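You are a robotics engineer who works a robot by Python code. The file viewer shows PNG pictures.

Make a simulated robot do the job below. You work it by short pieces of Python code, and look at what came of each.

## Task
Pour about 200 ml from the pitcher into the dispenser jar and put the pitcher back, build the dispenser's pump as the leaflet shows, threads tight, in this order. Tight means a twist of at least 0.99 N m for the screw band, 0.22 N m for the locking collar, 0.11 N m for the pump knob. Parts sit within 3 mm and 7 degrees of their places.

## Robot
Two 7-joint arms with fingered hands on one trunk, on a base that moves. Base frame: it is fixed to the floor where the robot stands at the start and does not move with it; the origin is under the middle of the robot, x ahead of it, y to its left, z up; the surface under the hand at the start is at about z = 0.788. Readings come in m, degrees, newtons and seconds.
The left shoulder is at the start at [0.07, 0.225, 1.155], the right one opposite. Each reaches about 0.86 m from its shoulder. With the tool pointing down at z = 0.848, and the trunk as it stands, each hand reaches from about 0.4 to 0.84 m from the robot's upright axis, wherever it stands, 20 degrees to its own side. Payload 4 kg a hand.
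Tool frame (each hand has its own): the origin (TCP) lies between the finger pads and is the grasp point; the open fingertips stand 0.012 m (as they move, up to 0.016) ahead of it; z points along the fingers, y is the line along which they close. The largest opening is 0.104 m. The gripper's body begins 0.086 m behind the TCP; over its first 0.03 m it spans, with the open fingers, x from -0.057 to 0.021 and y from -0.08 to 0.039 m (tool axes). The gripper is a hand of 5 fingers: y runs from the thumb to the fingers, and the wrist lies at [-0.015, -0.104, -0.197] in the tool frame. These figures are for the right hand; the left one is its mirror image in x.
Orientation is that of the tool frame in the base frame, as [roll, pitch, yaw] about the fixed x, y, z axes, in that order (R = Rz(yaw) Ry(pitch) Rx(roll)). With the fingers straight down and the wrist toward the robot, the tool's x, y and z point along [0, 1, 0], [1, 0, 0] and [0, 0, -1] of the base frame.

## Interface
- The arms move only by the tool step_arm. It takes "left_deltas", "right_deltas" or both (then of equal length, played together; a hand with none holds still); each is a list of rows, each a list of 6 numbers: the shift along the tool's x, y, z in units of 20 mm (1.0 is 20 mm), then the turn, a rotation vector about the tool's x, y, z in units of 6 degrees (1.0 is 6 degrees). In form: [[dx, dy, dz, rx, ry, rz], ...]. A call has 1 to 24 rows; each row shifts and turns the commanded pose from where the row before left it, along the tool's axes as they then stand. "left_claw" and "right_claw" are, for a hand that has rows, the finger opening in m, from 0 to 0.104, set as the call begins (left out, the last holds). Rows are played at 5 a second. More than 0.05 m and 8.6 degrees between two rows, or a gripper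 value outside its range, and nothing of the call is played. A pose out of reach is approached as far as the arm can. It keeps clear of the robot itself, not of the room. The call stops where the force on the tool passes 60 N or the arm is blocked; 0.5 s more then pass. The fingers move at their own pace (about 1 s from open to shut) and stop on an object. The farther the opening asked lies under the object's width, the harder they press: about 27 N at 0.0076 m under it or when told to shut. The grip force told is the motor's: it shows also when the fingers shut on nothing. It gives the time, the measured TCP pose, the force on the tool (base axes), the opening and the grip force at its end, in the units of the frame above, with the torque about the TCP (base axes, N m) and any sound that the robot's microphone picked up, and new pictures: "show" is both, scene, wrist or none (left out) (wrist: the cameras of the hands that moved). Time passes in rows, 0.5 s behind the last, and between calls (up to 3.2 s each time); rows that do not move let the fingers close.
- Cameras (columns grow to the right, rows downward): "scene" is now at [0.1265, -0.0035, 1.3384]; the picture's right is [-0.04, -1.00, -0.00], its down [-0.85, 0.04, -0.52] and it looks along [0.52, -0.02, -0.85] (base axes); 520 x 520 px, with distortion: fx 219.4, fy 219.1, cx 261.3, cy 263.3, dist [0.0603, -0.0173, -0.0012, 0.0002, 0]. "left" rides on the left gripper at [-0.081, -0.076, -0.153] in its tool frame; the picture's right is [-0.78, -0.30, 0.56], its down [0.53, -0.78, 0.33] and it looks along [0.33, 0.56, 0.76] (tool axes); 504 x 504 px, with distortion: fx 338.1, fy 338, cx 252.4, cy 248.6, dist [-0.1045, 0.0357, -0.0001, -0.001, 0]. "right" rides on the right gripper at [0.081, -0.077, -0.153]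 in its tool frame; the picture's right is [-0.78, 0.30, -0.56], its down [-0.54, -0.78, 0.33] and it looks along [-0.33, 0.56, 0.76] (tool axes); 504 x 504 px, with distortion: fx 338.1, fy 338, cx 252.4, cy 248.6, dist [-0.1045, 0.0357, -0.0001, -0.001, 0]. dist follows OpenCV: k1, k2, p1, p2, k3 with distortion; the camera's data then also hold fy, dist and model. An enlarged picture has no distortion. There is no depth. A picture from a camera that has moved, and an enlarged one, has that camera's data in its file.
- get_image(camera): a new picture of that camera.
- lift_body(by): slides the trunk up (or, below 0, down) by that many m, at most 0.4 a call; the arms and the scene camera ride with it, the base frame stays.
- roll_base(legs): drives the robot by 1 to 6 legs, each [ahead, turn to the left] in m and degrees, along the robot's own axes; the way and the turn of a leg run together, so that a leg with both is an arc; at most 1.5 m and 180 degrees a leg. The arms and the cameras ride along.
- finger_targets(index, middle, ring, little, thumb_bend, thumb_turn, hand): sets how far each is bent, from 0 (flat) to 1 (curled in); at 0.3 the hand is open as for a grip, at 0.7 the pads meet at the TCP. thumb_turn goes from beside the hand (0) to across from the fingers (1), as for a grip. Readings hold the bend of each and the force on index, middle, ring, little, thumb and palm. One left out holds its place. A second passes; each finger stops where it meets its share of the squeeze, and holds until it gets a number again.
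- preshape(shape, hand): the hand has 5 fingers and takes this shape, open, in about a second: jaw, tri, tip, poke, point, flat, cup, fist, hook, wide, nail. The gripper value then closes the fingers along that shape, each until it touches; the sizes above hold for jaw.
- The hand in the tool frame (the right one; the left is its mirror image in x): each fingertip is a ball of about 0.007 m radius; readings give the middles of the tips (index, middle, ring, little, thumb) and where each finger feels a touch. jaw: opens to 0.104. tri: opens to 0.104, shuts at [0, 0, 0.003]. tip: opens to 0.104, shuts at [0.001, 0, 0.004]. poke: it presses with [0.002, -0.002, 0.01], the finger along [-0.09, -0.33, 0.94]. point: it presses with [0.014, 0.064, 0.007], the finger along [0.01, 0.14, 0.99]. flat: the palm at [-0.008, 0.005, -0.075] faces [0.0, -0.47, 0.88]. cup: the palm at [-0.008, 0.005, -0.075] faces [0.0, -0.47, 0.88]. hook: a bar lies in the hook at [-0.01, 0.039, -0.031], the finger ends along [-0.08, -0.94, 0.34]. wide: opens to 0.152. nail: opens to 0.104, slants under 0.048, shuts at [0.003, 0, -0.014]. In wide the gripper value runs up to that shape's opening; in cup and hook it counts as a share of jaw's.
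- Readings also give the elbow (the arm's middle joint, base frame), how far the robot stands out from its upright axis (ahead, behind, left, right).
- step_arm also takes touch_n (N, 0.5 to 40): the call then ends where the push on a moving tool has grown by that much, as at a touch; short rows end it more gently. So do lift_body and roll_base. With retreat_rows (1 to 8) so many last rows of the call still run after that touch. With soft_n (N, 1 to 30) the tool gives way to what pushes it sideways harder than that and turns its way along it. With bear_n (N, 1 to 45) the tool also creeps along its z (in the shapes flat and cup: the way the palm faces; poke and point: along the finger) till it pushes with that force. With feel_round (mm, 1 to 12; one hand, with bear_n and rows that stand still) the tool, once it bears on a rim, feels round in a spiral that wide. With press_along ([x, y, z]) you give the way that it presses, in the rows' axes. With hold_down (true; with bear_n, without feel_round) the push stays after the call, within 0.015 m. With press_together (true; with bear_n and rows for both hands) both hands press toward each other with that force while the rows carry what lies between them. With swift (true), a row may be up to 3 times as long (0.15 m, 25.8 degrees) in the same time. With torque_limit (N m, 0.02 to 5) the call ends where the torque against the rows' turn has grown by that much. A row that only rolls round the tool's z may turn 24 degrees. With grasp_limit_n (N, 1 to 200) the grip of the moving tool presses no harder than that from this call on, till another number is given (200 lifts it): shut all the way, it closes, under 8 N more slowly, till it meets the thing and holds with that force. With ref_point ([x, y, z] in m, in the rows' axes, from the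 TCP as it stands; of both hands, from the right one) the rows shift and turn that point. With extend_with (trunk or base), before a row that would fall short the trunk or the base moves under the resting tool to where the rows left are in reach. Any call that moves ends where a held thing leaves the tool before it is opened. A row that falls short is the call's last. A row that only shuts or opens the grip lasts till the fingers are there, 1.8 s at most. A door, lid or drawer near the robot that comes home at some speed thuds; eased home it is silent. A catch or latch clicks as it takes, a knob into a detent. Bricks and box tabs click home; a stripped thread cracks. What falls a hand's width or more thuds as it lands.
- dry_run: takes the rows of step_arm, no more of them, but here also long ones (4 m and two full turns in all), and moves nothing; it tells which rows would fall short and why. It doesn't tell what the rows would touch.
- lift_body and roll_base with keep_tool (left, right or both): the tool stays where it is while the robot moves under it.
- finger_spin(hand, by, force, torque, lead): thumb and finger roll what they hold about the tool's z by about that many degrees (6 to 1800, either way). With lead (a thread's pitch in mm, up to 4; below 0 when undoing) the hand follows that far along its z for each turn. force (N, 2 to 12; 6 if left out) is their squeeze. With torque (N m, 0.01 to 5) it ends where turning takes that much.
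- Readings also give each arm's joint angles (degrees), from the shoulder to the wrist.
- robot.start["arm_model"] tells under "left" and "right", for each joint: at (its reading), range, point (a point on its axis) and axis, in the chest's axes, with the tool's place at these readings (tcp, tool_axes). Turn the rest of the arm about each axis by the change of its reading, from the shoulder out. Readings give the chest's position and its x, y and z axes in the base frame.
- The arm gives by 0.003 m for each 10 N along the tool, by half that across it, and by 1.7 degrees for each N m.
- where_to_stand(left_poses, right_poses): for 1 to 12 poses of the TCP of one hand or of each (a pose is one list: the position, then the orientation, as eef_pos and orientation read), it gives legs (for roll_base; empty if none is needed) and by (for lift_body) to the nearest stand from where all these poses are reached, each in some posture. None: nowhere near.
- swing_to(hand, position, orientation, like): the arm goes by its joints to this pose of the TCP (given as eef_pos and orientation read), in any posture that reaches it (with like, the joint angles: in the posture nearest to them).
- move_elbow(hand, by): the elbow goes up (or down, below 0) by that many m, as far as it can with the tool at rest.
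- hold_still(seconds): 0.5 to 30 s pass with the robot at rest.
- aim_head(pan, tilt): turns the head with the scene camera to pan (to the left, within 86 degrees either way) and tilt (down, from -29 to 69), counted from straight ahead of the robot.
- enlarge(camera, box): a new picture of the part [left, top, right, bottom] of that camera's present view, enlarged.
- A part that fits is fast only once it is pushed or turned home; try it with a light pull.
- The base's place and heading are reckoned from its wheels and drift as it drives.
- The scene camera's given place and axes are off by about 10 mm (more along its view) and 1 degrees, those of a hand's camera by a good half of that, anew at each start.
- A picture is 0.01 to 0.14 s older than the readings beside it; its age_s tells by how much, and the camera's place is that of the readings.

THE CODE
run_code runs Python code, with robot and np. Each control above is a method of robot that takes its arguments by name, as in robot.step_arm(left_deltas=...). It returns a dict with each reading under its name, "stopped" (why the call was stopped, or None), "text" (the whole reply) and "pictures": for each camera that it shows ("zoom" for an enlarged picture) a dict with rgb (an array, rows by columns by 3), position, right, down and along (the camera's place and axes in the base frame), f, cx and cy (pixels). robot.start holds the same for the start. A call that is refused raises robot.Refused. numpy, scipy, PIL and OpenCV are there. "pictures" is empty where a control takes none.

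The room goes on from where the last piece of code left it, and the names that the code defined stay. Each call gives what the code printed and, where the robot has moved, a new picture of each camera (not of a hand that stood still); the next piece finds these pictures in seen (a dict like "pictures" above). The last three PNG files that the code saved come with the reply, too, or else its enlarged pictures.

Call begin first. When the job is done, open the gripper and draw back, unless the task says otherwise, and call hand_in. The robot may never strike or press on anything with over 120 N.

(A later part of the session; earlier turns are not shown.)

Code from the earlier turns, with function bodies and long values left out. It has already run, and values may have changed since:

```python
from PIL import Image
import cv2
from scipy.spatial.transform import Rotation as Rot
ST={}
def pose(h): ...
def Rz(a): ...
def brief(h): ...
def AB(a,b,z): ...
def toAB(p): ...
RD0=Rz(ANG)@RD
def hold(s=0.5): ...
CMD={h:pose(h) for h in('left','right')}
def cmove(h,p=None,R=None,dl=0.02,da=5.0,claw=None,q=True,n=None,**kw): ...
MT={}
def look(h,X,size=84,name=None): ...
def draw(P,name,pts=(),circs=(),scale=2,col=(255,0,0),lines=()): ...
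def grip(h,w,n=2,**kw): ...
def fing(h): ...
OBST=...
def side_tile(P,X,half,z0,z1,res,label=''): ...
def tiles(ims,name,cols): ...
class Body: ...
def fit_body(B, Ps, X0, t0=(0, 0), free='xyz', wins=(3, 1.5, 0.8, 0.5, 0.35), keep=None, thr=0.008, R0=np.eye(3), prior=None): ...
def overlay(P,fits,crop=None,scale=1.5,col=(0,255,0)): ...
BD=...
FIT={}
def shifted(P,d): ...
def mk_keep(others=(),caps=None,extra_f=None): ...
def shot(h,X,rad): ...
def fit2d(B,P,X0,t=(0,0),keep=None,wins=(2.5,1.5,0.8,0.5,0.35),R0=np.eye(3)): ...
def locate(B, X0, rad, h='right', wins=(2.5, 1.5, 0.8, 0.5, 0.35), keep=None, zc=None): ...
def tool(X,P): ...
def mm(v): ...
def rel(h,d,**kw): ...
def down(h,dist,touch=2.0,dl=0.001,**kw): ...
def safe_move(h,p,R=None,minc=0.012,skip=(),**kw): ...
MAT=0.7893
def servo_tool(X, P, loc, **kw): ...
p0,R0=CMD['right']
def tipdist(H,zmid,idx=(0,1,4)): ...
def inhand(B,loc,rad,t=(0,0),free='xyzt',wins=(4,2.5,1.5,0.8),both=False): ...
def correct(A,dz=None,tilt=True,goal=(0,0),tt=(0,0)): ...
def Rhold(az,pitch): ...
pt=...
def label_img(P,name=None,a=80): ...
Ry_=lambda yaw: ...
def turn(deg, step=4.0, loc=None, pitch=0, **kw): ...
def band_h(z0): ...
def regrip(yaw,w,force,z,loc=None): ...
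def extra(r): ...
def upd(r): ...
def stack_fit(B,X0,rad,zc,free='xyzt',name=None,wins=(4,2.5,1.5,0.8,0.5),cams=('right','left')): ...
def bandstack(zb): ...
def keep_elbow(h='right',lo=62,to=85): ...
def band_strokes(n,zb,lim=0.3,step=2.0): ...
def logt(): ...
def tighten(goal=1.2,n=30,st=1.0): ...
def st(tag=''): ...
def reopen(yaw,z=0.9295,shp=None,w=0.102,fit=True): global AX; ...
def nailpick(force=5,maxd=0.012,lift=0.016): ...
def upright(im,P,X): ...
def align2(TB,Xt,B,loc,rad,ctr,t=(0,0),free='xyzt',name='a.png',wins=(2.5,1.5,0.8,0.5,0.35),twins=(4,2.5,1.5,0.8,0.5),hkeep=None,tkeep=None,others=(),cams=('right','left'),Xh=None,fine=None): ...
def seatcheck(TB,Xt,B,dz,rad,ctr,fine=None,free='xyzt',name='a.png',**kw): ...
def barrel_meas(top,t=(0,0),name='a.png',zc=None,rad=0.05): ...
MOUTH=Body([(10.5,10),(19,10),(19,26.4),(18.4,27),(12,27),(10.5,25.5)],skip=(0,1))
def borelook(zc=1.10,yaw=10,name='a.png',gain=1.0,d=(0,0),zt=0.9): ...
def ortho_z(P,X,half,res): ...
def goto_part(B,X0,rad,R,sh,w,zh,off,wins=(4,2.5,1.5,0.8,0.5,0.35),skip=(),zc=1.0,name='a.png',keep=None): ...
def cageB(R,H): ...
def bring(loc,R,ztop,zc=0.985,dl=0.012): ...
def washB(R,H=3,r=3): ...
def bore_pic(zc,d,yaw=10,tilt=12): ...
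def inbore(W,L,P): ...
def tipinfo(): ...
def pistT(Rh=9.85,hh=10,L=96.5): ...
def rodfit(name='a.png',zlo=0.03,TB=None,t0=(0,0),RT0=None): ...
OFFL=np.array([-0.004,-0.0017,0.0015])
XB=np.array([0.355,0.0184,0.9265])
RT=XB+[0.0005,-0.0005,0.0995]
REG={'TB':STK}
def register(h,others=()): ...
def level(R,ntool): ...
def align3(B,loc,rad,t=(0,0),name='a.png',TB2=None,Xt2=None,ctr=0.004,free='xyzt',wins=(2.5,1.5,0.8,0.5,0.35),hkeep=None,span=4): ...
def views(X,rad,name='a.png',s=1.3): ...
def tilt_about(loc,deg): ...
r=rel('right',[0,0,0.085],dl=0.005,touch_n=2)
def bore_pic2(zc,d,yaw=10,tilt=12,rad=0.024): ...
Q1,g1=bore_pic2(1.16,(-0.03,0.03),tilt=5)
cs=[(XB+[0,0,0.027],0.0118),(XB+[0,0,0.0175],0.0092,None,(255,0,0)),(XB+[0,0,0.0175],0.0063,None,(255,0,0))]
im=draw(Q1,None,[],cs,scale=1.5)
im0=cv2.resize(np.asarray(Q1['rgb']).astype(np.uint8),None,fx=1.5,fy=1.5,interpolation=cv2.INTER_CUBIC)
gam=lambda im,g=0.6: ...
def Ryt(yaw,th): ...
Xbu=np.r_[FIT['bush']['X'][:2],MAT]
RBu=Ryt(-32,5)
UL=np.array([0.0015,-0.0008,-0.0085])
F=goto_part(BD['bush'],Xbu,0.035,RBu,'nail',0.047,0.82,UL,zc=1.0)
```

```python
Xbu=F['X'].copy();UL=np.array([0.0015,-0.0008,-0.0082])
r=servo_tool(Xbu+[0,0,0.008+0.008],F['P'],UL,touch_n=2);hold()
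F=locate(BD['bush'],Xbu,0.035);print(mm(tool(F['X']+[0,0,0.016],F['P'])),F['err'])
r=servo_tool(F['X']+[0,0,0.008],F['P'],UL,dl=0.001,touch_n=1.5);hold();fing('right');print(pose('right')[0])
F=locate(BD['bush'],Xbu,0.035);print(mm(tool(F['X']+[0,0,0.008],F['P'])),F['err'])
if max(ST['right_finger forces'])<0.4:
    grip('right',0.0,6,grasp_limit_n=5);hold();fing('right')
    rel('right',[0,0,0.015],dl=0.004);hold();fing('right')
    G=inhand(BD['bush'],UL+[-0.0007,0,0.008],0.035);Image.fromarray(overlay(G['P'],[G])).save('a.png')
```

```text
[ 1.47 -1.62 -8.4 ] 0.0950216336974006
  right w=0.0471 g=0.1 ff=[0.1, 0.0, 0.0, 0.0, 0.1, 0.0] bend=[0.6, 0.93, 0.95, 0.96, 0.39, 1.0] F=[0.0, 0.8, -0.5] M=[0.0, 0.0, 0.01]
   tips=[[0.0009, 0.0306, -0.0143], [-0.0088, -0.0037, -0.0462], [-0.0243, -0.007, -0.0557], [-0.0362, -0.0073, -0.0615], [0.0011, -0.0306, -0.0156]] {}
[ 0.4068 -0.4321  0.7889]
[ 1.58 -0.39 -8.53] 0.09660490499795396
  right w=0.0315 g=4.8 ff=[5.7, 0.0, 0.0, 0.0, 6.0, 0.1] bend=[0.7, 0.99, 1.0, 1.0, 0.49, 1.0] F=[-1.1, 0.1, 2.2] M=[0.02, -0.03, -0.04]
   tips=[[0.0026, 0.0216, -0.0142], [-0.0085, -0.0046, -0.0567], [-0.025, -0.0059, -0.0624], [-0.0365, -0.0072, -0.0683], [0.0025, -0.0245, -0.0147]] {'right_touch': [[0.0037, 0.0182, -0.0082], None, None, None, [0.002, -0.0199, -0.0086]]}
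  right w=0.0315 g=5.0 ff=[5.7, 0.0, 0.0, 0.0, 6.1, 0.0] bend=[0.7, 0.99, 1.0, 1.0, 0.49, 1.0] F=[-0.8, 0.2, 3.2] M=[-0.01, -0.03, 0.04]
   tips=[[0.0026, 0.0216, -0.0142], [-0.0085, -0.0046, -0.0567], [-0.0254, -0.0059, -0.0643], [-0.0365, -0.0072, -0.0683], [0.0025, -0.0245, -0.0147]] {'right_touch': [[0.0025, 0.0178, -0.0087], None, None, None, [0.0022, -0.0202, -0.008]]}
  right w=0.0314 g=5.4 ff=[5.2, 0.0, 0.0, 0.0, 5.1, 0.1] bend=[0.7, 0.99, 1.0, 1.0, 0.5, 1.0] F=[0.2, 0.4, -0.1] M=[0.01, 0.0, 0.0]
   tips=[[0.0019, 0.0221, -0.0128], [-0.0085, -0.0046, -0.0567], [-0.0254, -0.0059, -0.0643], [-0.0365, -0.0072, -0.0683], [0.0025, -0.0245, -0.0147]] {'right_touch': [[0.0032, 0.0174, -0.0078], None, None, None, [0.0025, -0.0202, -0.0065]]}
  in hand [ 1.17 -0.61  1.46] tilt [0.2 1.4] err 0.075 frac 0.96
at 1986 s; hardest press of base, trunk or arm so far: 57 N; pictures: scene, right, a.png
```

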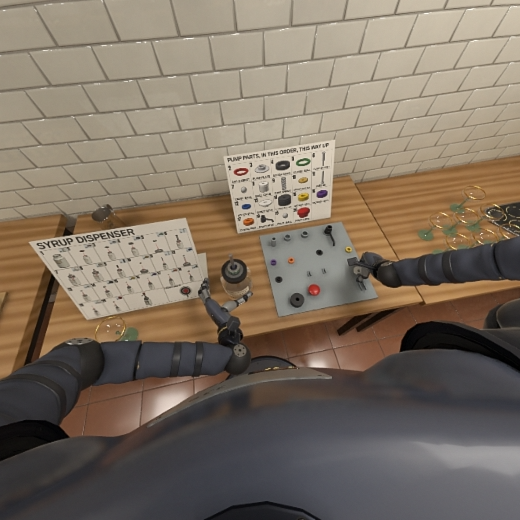

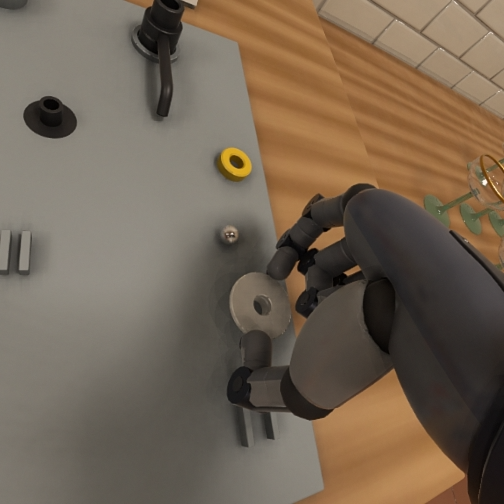

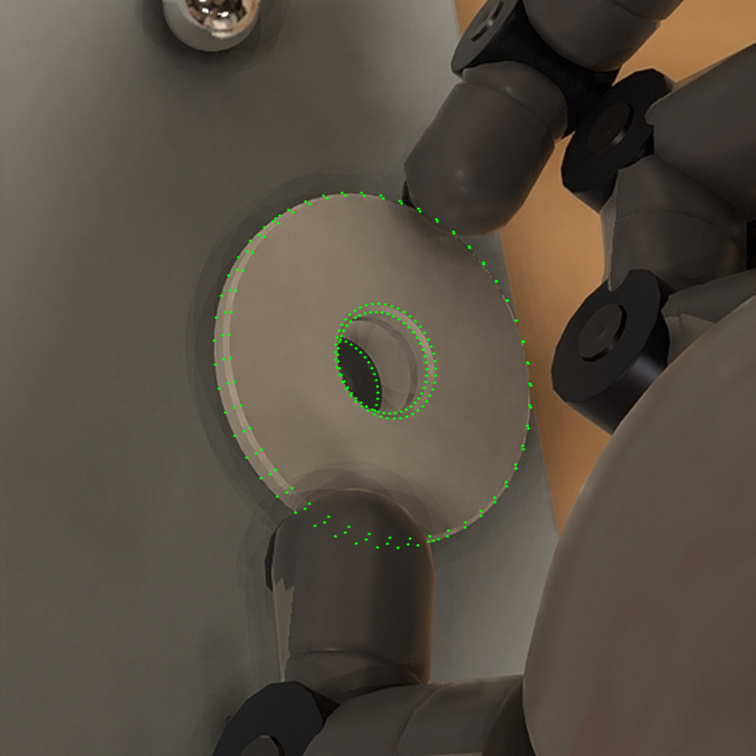

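```python
for i in range(2):
    rel('right',[0,0.01,0.004],dl=0.01);rel('right',[0,-0.01,-0.004],dl=0.01);hold(2.0);fing('right')
    G=inhand(BD['bush'],G['loc'],0.035)
```

```text
right w=0.0314 g=4.7 ff=[5.2, 0.0, 0.0, 0.0, 5.0, 0.0] bend=[0.7, 0.99, 1.0, 1.0, 0.5, 1.0] F=[-0.4, -0.2, 0.0] M=[0.03, -0.02, 0.0]
   tips=[[0.0019, 0.0221, -0.0128], [-0.0085, -0.0046, -0.0567], [-0.0254, -0.0059, -0.0643], [-0.0365, -0.0072, -0.0683], [0.0025, -0.0245, -0.0147]] {'right_touch': [[0.003, 0.0187, -0.0066], None, None, None, [0.0021, -0.02, -0.0063]]}
  in hand [ 1.11 -0.57  1.52] tilt [0.1 1.4] err 0.075 frac 0.97
  right w=0.0314 g=5.2 ff=[5.1, 0.0, 0.0, 0.0, 5.2, 0.0] bend=[0.7, 0.99, 1.0, 1.0, 0.5, 1.0] F=[-0.1, 0.0, -0.1] M=[0.01, -0.02, -0.03]
   tips=[[0.0019, 0.0221, -0.0128], [-0.0085, -0.0046, -0.0567], [-0.0254, -0.0059, -0.0643], [-0.0365, -0.0072, -0.0683], [0.0025, -0.0245, -0.0147]] {'right_touch': [[0.0029, 0.0177, -0.0084], None, None, None, [0.0018, -0.0202, -0.007]]}
  in hand [ 1.08 -0.58  1.6 ] tilt [0.1 1.6] err 0.076 frac 0.97
at 1993 s; hardest press of base, trunk or arm so far: 57 N; pictures: scene, 1569_zoom.png, 1573_zoom.png
```

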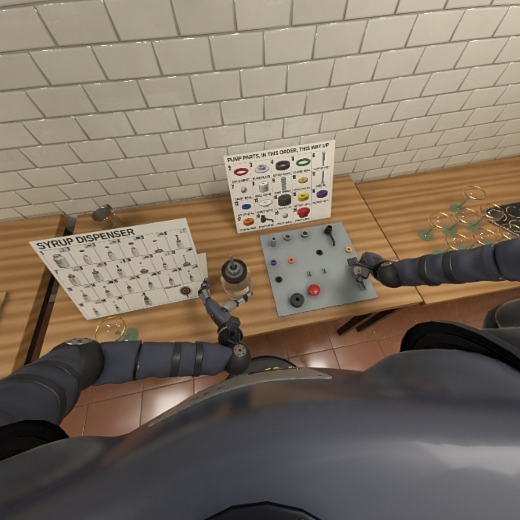

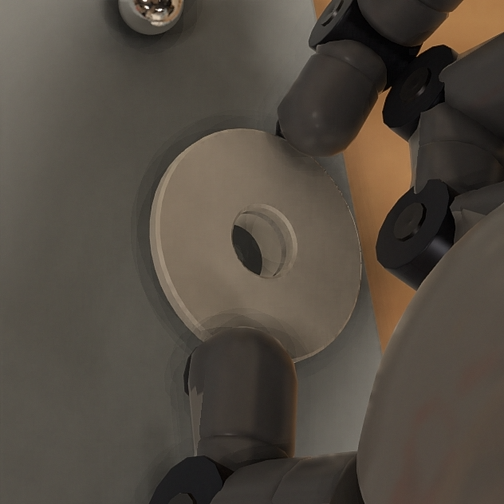

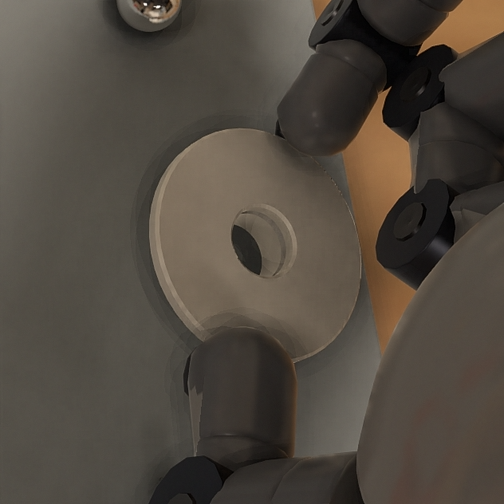

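```python
UL=G['loc'].copy();ub=G['P']['tR'].T@G['R'][:,2]
rel('right',[0,0,0.05],dl=0.008)
safe_move('right',AB(0.37,-0.30,0.90),Ryt(0,5),dl=0.012,da=3,minc=0.0)
RJ=level(Ryt(35,5),ub)
bring(UL,RJ,RT[2]+0.008,zc=1.06);brief('right')
A=align3(BD['bush'],UL,0.028,ctr=0.006)
```

```text
right w=0.0315 g=2.9 ff=[3.4, 0.0, 0.0, 0.1, 3.3, 0.0] bend=[0.7, 0.97, 0.99, 1.0, 0.49, 1.0] F=[-1.1, 0.1, 0.4] M=[0.01, -0.01, -0.01]
   tips=[[0.0013, 0.0225, -0.0141], [-0.0093, -0.0028, -0.054], [-0.0253, -0.0054, -0.0601], [-0.0371, -0.0068, -0.0669], [0.002, -0.0248, -0.0139]] {'right_touch': [[0.0033, 0.0171, -0.0088], None, None, None, [0.0019, -0.02, -0.007]]}
right: t=2008.6 p=[0.3568 0.0172 1.0329] o=[179.0, -5.5, 136.9] F=[-1.1, 0.1, 0.4] M=[0.01, -0.01, -0.01] w=0.0315 g=2.9 ff=[3.4, 0.0, 0.0, 0.1, 3.3, 0.0] q=[84.3, 29.0, -113.1, 114.9, 35.4, -48.1, 77.7] el=[0.3484, -0.37, 1.3427]
  search [(0.43, 1.0), (0.42, 2.0), (0.29, 3.0), (0.2, -2.0)]
  stack [0.355  0.0186 0.9259] L-R [-2.93 -2.24  1.91] [(0.14, 0.84), (0.12, 0.74), (0.14, 0.78), (0.04, 0.72)] top [ 6.26  0.17 99.85] res [0.18 0.18] 
  held-top mm [-5.56 -0.62  4.4 ] tilt [1.1 0.3] res [0.14 0.14] err 0.09 frac 0.76 loc [ 1.28 -0.62  1.72]
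at 2009 s; hardest press of base, trunk or arm so far: 57 N; pictures: scene, right, a.png
```

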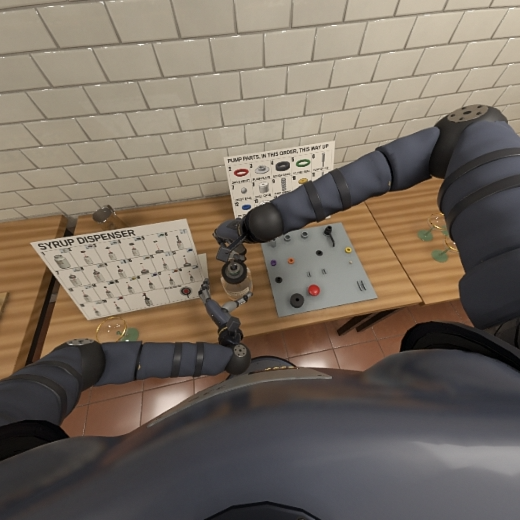

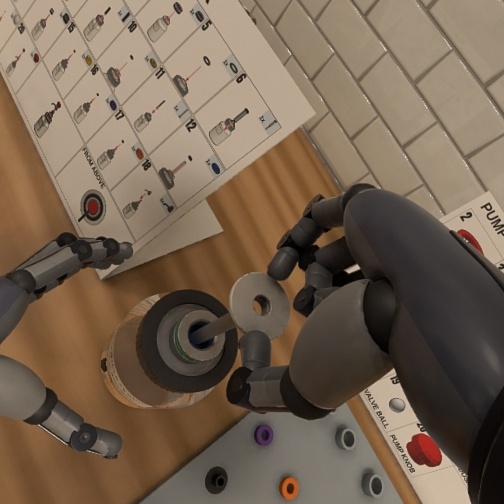

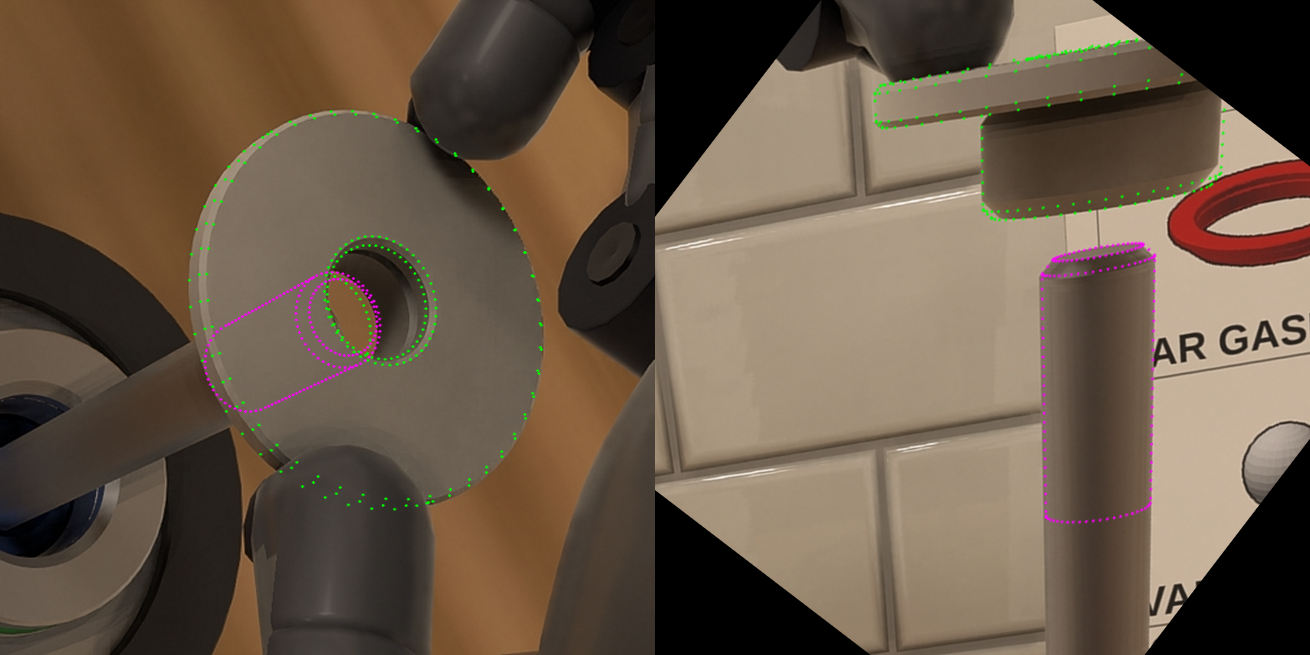

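```python
RT=XB+[0.0012,-0.0003,0.100]
rel('right',[0.021,-0.003,0],dl=0.005)
A=align3(BD['bush'],A['loc'],0.036,ctr=0.006,name='b.png',span=5)
```

```text
search [(0.3, 1.0), (0.19, 2.0), (0.18, -5.0), (0.17, -2.0)]
  stack [0.3547 0.0186 0.9263] L-R [-2.48 -2.13  1.41] [(0.16, 0.83), (0.11, 0.75), (0.07, 0.85), (0.05, 0.67)] top [  0.37  -0.45 100.41] res [0.32 0.32] 
  held-top mm [20.7  -3.35  3.49] tilt [ 1.1 -0. ] res [0. 0.] err 0.09 frac 0.67 loc [ 1.44 -0.69  1.84]
at 2011 s; hardest press of base, trunk or arm so far: 57 N; pictures: scene, right, b.png
```

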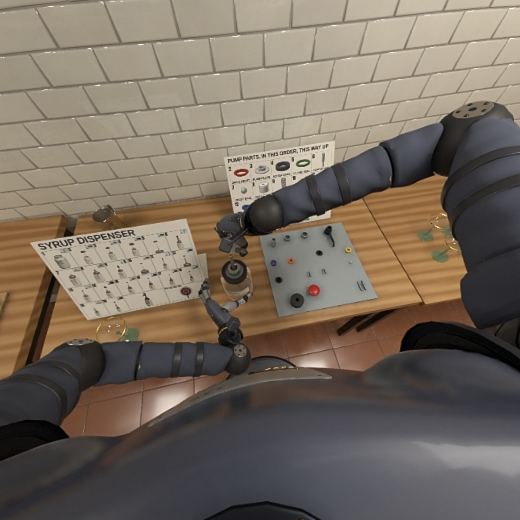

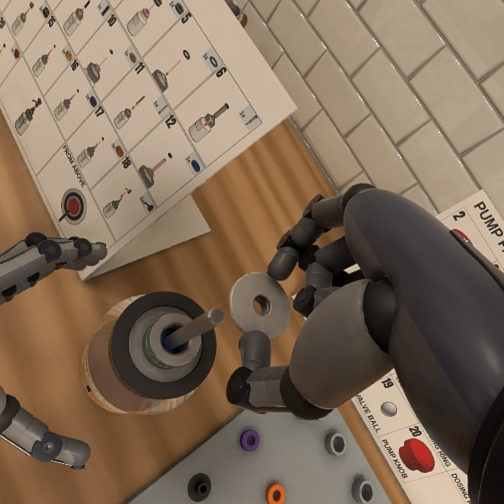

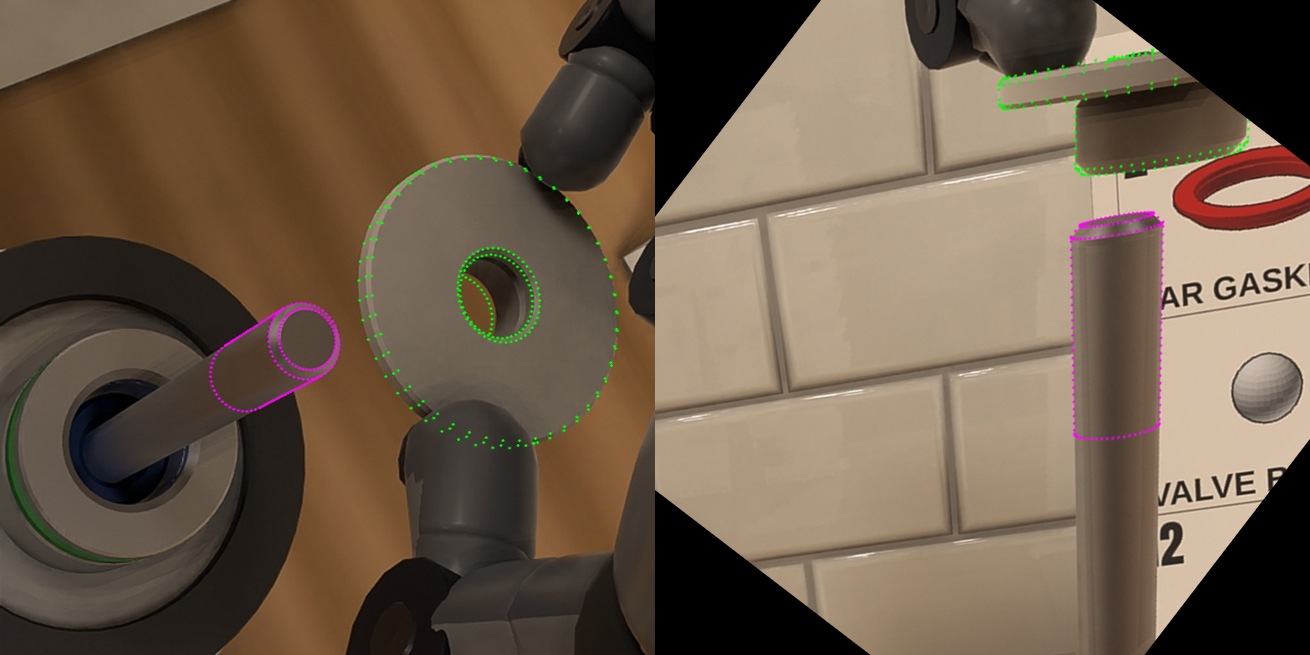

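```python
RT=XB+[0.0005,-0.0004,0.1002]
correct(A);hold()
hit=down('right',0.0035+0.005,touch=1.0,dl=0.0007);fing('right')
views(RT,0.03,'b.png')
if not hit:
    hit=down('right',0.010,touch=1.0,dl=0.001);fing('right')
views(RT-[0,0,0.01],0.04);
```

```text
down: hit=False z=1.0255 F=[-0.6, -0.1, 0.2] ff=[2.8, 0.0, 0.0, 0.0, 2.7, 0.0]
  right w=0.031 g=2.2 ff=[2.8, 0.0, 0.0, 0.0, 2.7, 0.0] bend=[0.7, 0.97, 0.99, 1.0, 0.48, 1.0] F=[-0.6, -0.1, 0.2] M=[0.02, 0.02, 0.0]
   tips=[[0.0017, 0.0221, -0.0127], [-0.0093, -0.0028, -0.054], [-0.0253, -0.0054, -0.0601], [-0.0357, -0.0079, -0.0681], [0.0024, -0.0247, -0.0152]] {'right_touch': [[0.0025, 0.0181, -0.0069], None, None, None, [0.0009, -0.0199, -0.0068]]}
  down: hit=False z=1.0136 F=[0.7, -0.2, -0.2] ff=[3.5, 0.0, 0.0, 0.1, 3.4, 0.0]
  right w=0.0321 g=2.3 ff=[3.5, 0.0, 0.0, 0.1, 3.4, 0.0] bend=[0.7, 0.97, 0.99, 1.0, 0.48, 1.0] F=[0.7, -0.2, -0.2] M=[0.0, 0.0, 0.0]
   tips=[[0.0018, 0.0222, -0.0151], [-0.0093, -0.0028, -0.054], [-0.0253, -0.0054, -0.0601], [-0.0357, -0.0079, -0.0681], [0.0024, -0.0247, -0.0152]] {'right_touch': [[0.0028, 0.0176, -0.0071], None, None, None, [0.0016, -0.0201, -0.0072]]}
at 2019 s; hardest press of base, trunk or arm so far: 57 N; pictures: scene, right, b.png, a.png
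```

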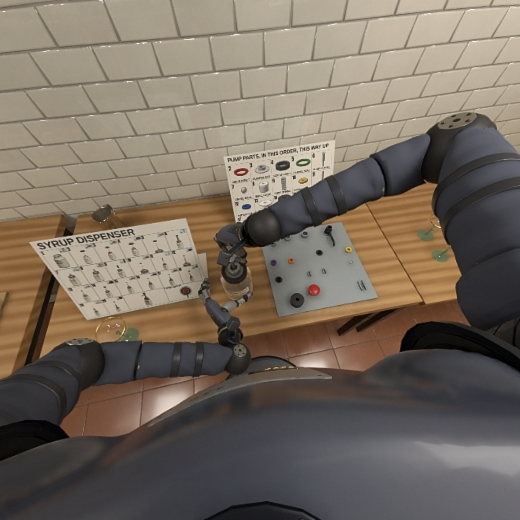

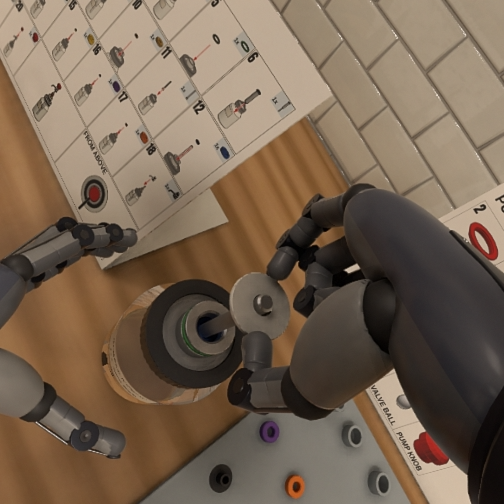

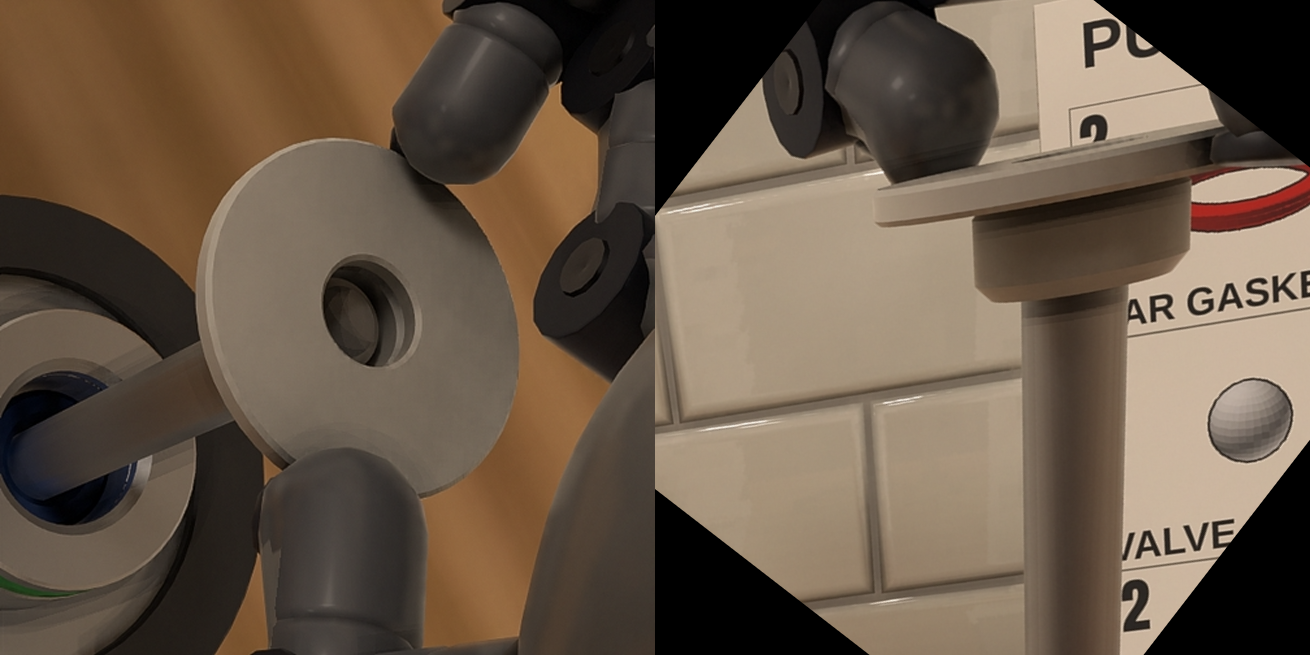

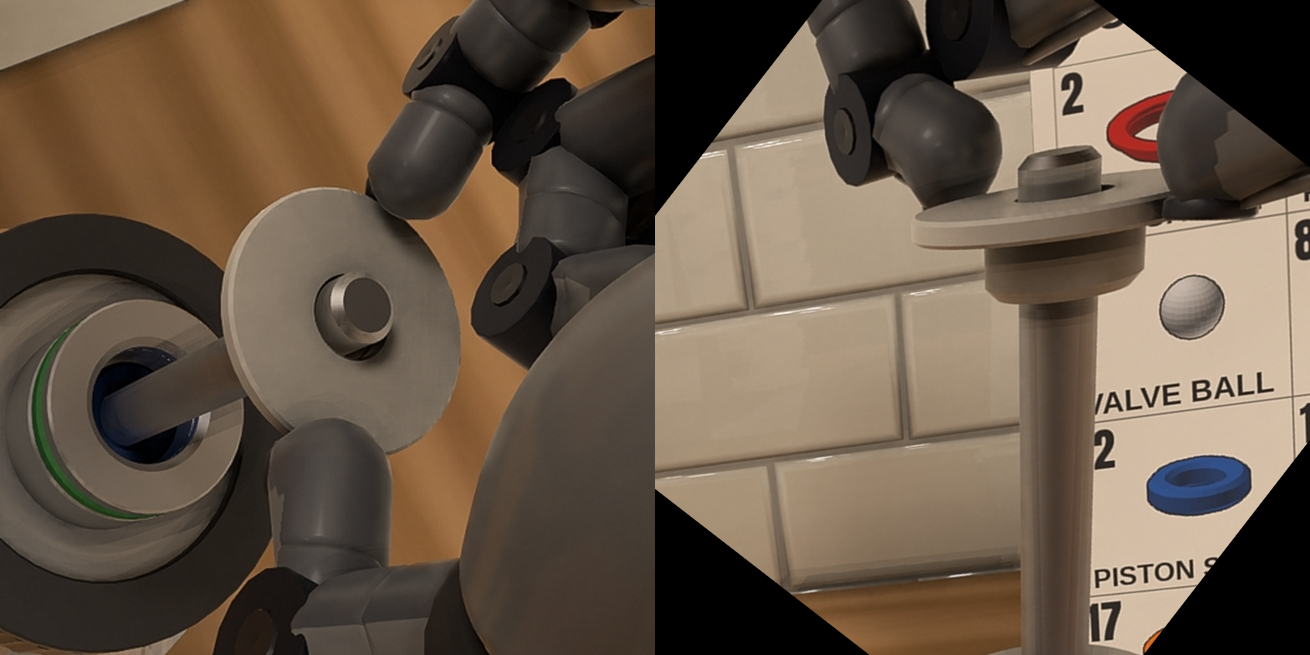

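```python
rel('right',[-0.0002,0.0006,0],dl=0.001)
hit=down('right',0.052,touch=1.3,dl=0.002);fing('right')
views(XB+[0,0,0.06],0.055,'b.png')
if not hit:
    hit=down('right',0.011,touch=1.2,dl=0.001);fing('right')
views(XB+[0,0,0.035],0.035);
```

```text
down: hit=False z=0.9614 F=[0.2, -0.4, -0.5] ff=[2.8, 0.0, 0.1, 0.0, 2.9, 0.0]
  right w=0.0311 g=3.3 ff=[2.8, 0.0, 0.1, 0.0, 2.9, 0.0] bend=[0.7, 0.97, 0.99, 1.0, 0.49, 1.0] F=[0.2, -0.4, -0.5] M=[0.01, 0.0, 0.0]
   tips=[[0.0018, 0.0222, -0.0151], [-0.0093, -0.0028, -0.054], [-0.0253, -0.0054, -0.0601], [-0.0357, -0.0079, -0.0681], [0.0028, -0.0249, -0.0144]] {'right_touch': [[0.0027, 0.0183, -0.0069], None, None, None, [0.0016, -0.0203, -0.0067]]}
  down: hit=False z=0.9514 F=[0.2, -0.5, 1.1] ff=[2.5, 0.0, 0.1, 0.0, 2.7, 0.0]
  right w=0.0312 g=3.4 ff=[2.5, 0.0, 0.1, 0.0, 2.7, 0.0] bend=[0.7, 0.97, 0.99, 1.0, 0.49, 1.0] F=[0.2, -0.5, 1.1] M=[0.03, -0.05, -0.02]
   tips=[[0.0018, 0.0222, -0.0151], [-0.0093, -0.0028, -0.054], [-0.0253, -0.0054, -0.0601], [-0.0357, -0.0079, -0.0681], [0.0019, -0.025, -0.0153]] {'right_touch': [[0.0038, 0.018, -0.0065], None, None, None, [0.0027, -0.0194, -0.0083]]}
at 2028 s; hardest press of base, trunk or arm so far: 57 N; pictures: scene, right, b.png, a.png
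```

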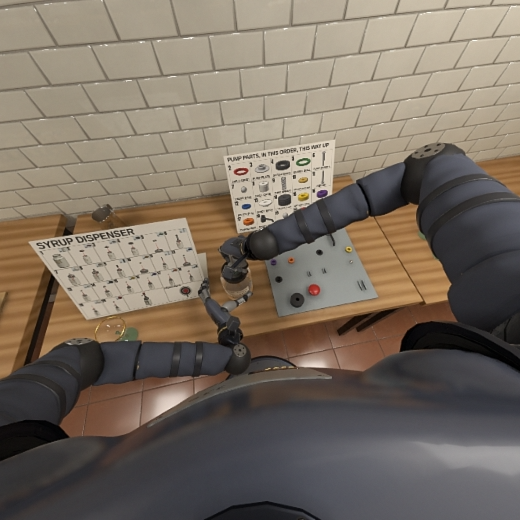

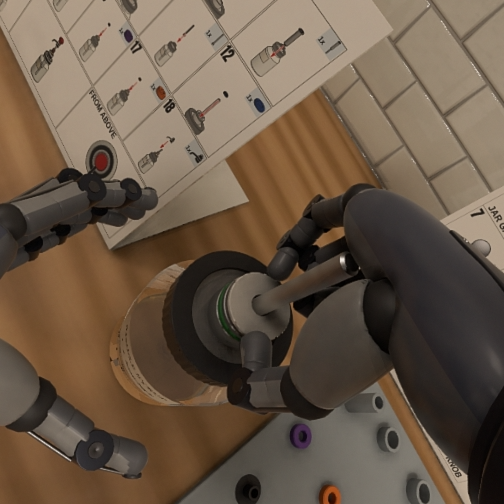

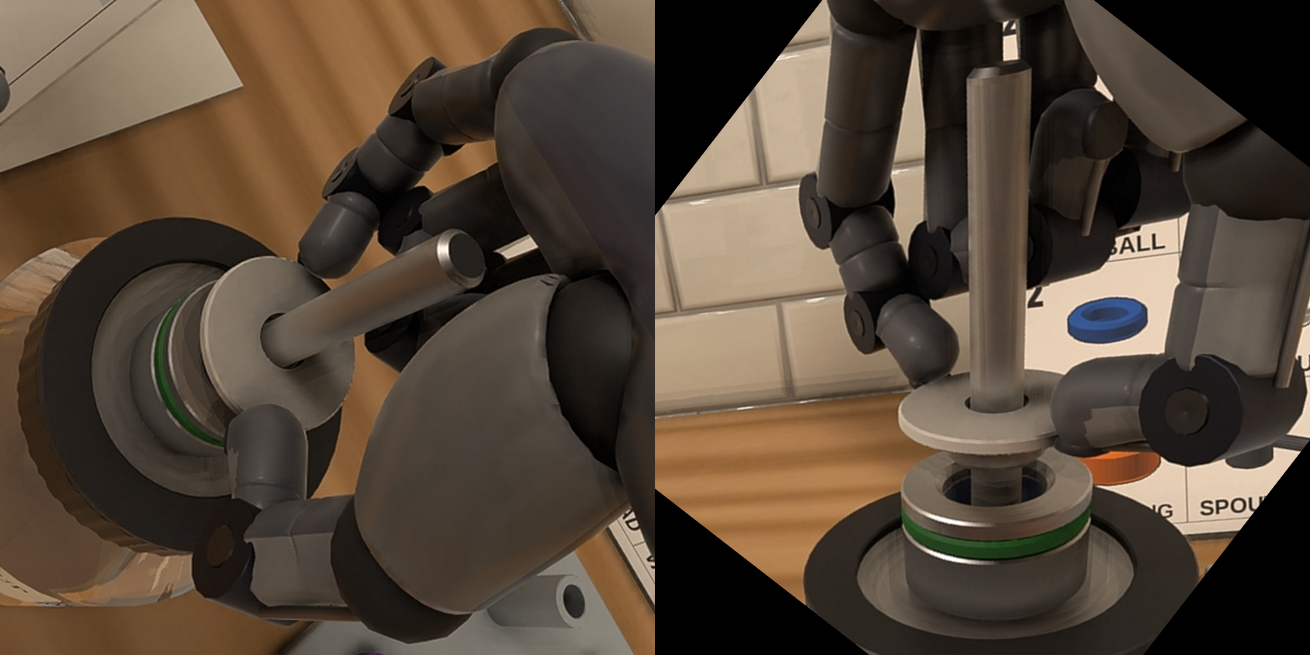

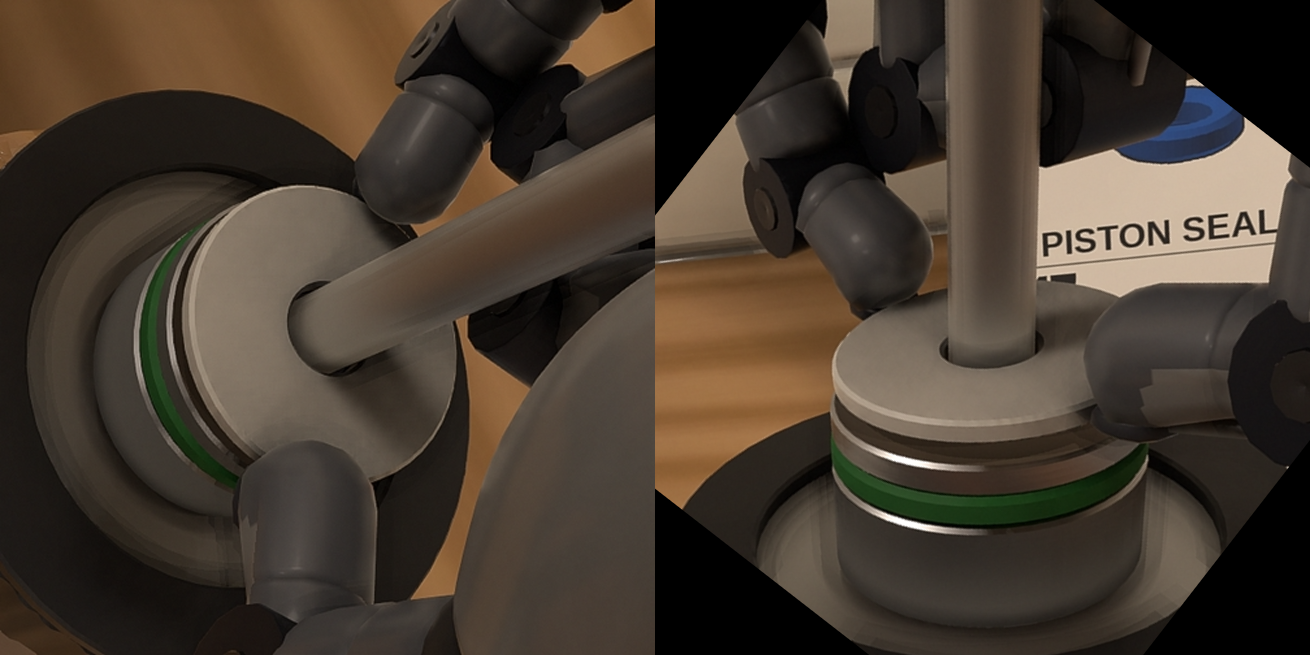

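```python
down('right',0.0015,touch=1.2,dl=0.0005)
grip('right',0.046,3);hold(0.5)
r=rel('right',[0,0,0.095],dl=0.005,touch_n=2);assert not r['stopped']
hold();Pl=look('left',XB+[0,0,0.025],100);XL=XB+OFFL
a=side_tile(Pl,XL,0.028,XL[2]+0.003,XL[2]+0.05,0.00007)
Pr=look('right',XB+[0,0,0.03],100)
tiles([a,np.asarray(Pr['rgb']).astype(np.uint8)],'a.png',2)
```

```text
down: hit=False z=0.9500 F=[-0.1, -0.4, -0.4] ff=[2.7, 0.1, 0.0, 0.0, 2.7, 0.1]
  right w=0.0456 g=0.0 ff=[0.0, 0.0, 0.1, 0.1, 0.0, 0.0] bend=[0.61, 0.93, 0.95, 0.96, 0.39, 1.0] F=[0.7, -0.2, 0.5] M=[0.01, 0.0, 0.01]
   tips=[[0.0014, 0.0304, -0.0138], [-0.0088, -0.0048, -0.0482], [-0.0251, -0.0067, -0.0563], [-0.0365, -0.0085, -0.0619], [0.0011, -0.0314, -0.0148]] {}
at 2035 s; hardest press of base, trunk or arm so far: 57 N; pictures: scene, right, a.png
```

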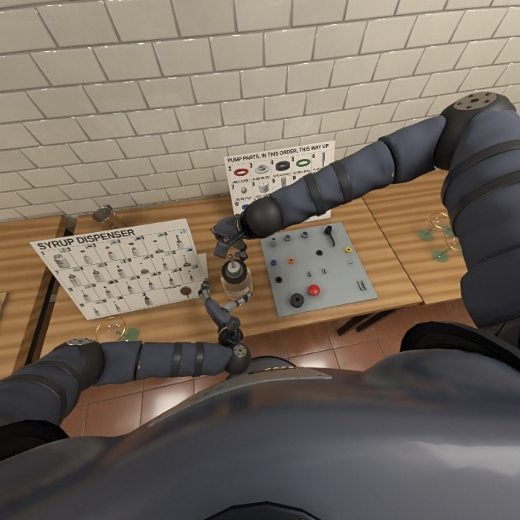

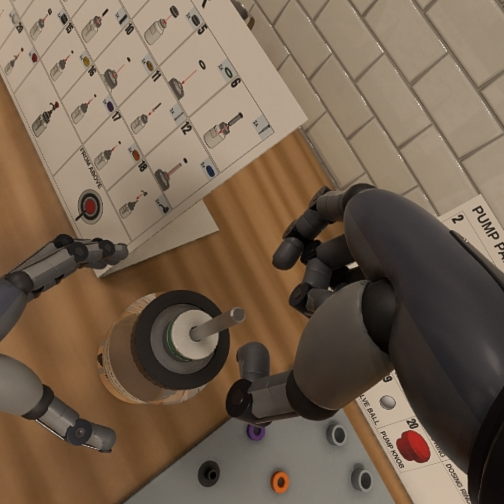

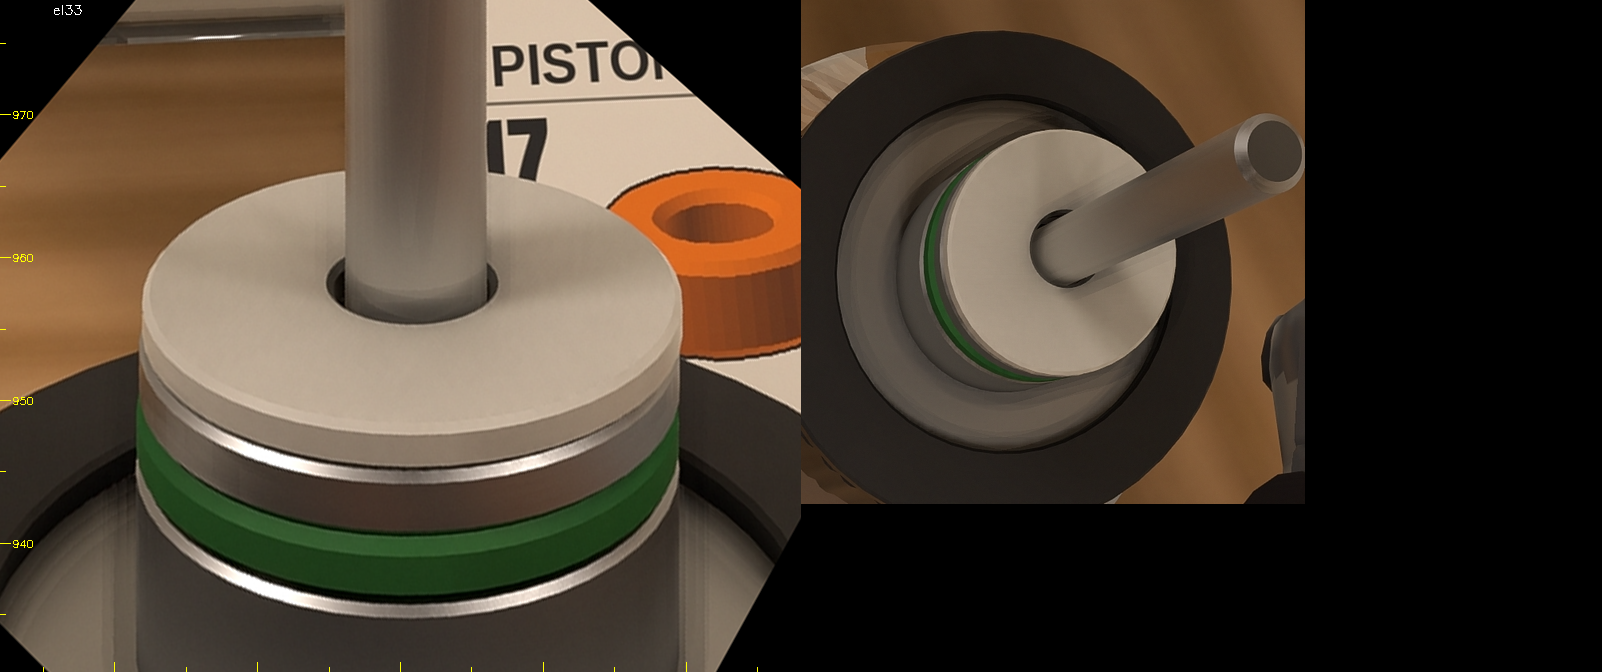

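```python
STK=Body([(5.5,0),(30,-10),(40.5,-10),(41,-9.3),(41,8),(40,9),(29.7,9),(29,8.3),(29,6),(19,6),(19,29.5),(18.5,30),(6,30),(5.5,29.5)],skip=(0,1,2));REG['TB']=STK
OBST['jar']=(*toAB(XB)[:2],0.052,0.94);OBST['top']=(*toAB(XB)[:2],0.025,0.962)
safe_move('right',AB(0.36,-0.2,1.05),Ry_(0),minc=-1)
Xco=np.r_[FIT['collar']['X'][:2],MAT];RCo=Ry_(-5);COL=np.array([0,-0.002,0.0215])
F=goto_part(BD['collar'],Xco,0.04,RCo,'tri',0.068,0.845,COL,zc=1.0)
g=fit_body(BD['collar'],[F['P']],F['X'],free='xyrh',keep=mk_keep(),wins=(0.8,0.5,0.35));print(g['sr'],g['sh'],g['err'])
```

```text
located [ 0.2518 -0.251   0.7893] shift [-0.03 -1.36  0.  ] err 0.10 frac 0.92 q [54.0, 44.4, -123.1, 114.1, -6.9, -70.9, 119.8]
1.0025013374039093 0.9574228057561516 0.09982730024039954
at 2045 s; hardest press of base, trunk or arm so far: 57 N; pictures: scene, right, a.png
```

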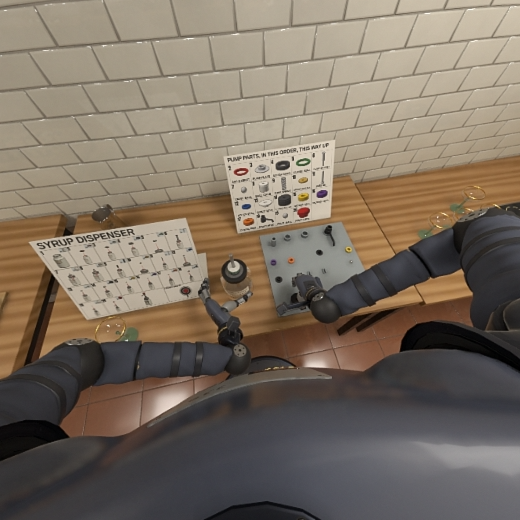

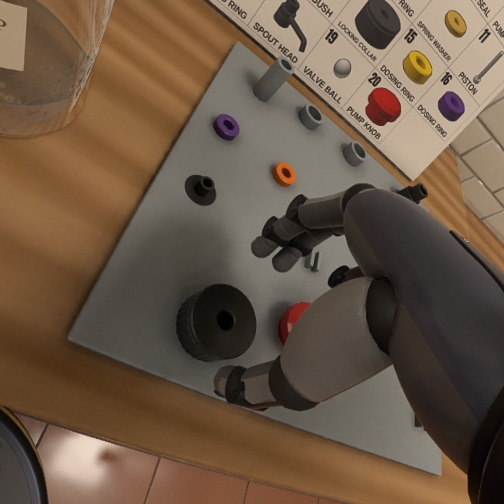

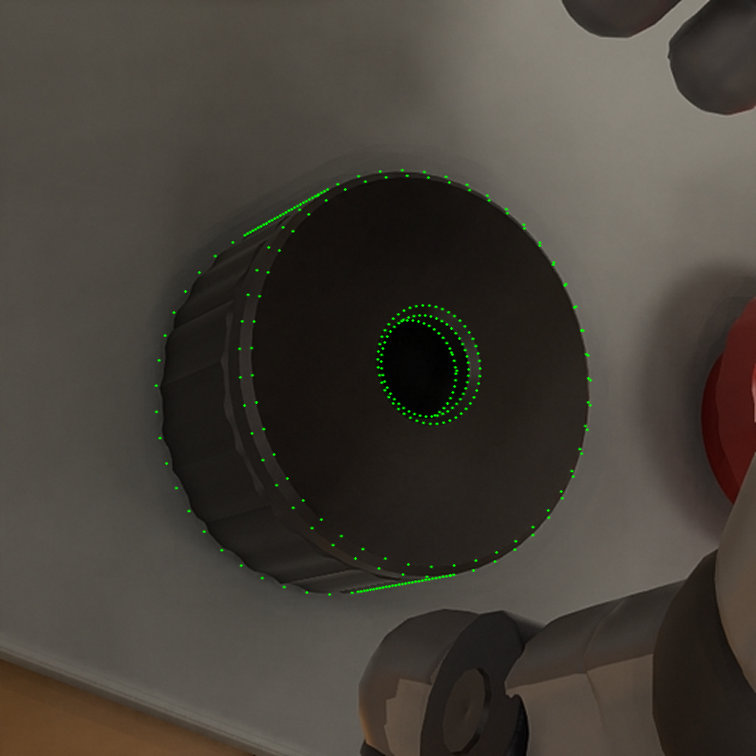

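```python
BD['collar']=Body([(19.5,0),(24,0),(24,23.3),(23,24.3),(7,24.3),(6,23.3),(6,20.5),(19.5,20.5)])
COL=np.array([0,-0.002,0.020]);Xco=F['X'].copy()
servo_tool(Xco,F['P'],COL+[0,0,0.012],dl=0.005);hold();F=locate(BD['collar'],Xco,0.04);print(mm(tool(F['X'],F['P'])))
servo_tool(F['X'],F['P'],COL,dl=0.003,touch_n=2)
grip('right',0.0,6,grasp_limit_n=10);hold();fing('right')
rel('right',[0,0,0.02],dl=0.005);hold();print(ST['right_mean force']);OBST.pop('collar',None)
G=inhand(BD['collar'],COL,0.04);COL=G['loc'].copy();ub=G['P']['tR'].T@G['R'][:,2]
RJ=level(Ry_(40),ub)
p0=CMD['right'][0];safe_move('right',np.r_[p0[:2],1.07],minc=-1,dl=0.012)
pt=RT+[0.034,-0.004,0.008]-RJ@COL
safe_move('right',np.r_[pt[:2],1.07],RJ,minc=-1,dl=0.012,da=3);keep_elbow();cmove('right',pt,RJ,dl=0.004);fing('right');brief('right')
A=align3(BD['collar'],COL,0.05,ctr=0.012,span=4)
```

```text
[ 0.44 -2.29 31.24]
  right w=0.0389 g=10.2 ff=[4.8, 6.1, 0.1, 0.0, 10.6, 0.0] bend=[0.58, 0.58, 1.0, 1.0, 0.55, 1.0] F=[-0.1, 0.5, 0.3] M=[0.0, 0.03, 0.0]
   tips=[[0.0093, 0.0231, 0.0044], [-0.009, 0.0229, 0.0044], [-0.025, -0.0065, -0.0623], [-0.0359, -0.0071, -0.0683], [-0.0006, -0.033, 0.0022]] {'right_touch': [[0.0063, 0.0178, 0.0043], [-0.0078, 0.0184, 0.0041], None, None, [-0.0008, -0.0282, 0.0033]]}
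  right w=0.0386 g=10.2 ff=[4.7, 6.0, 0.0, 0.1, 10.5, 0.0] bend=[0.58, 0.58, 1.0, 1.0, 0.55, 1.0] F=[0.4, 0.3, 0.1] M=[-0.03, 0.0, -0.01]
   tips=[[0.0093, 0.0231, 0.0044], [-0.009, 0.0229, 0.0044], [-0.0248, -0.0052, -0.0652], [-0.0367, -0.0063, -0.0712], [-0.0006, -0.033, 0.0022]] {'right_touch': [[0.0073, 0.0182, 0.0043], [-0.0081, 0.0184, 0.0041], None, None, [-0.0008, -0.0282, 0.0026]]}
[0.39, 0.23, -0.14]
  in hand [-0.38 -4.29 19.9 ] tilt [ 0.7 -0.3] err 0.092 frac 0.90
  ! ['right hand out of reach, approached as far as the arm can: row 17 (row 17: joint 4 at its end (1 is at the shoulder); short by 0.008 m and 0.0 degrees)']
Traceback (most recent call last):
  File "code207", line 9, in <module>
    p0=CMD['right'][0];safe_move('right',np.r_[p0[:2],1.07],minc=-1,dl=0.012)
                       ~~~~~~~~~^^^^^^^^^^^^^^^^^^^^^^^^^^^^^^^^^^^^^^^^^^^^^
  File "code70", line 53, in safe_move
    if r['stopped'] or extra(r): raise RuntimeError('move fell short')
                                 ^^^^^^^^^^^^^^^^^^^^^^^^^^^^^^^^^^^^^
RuntimeError: move fell short
at 2056 s; hardest press of base, trunk or arm so far: 57 N; pictures: scene, right, 1629_zoom.png, 1635_zoom.png
```

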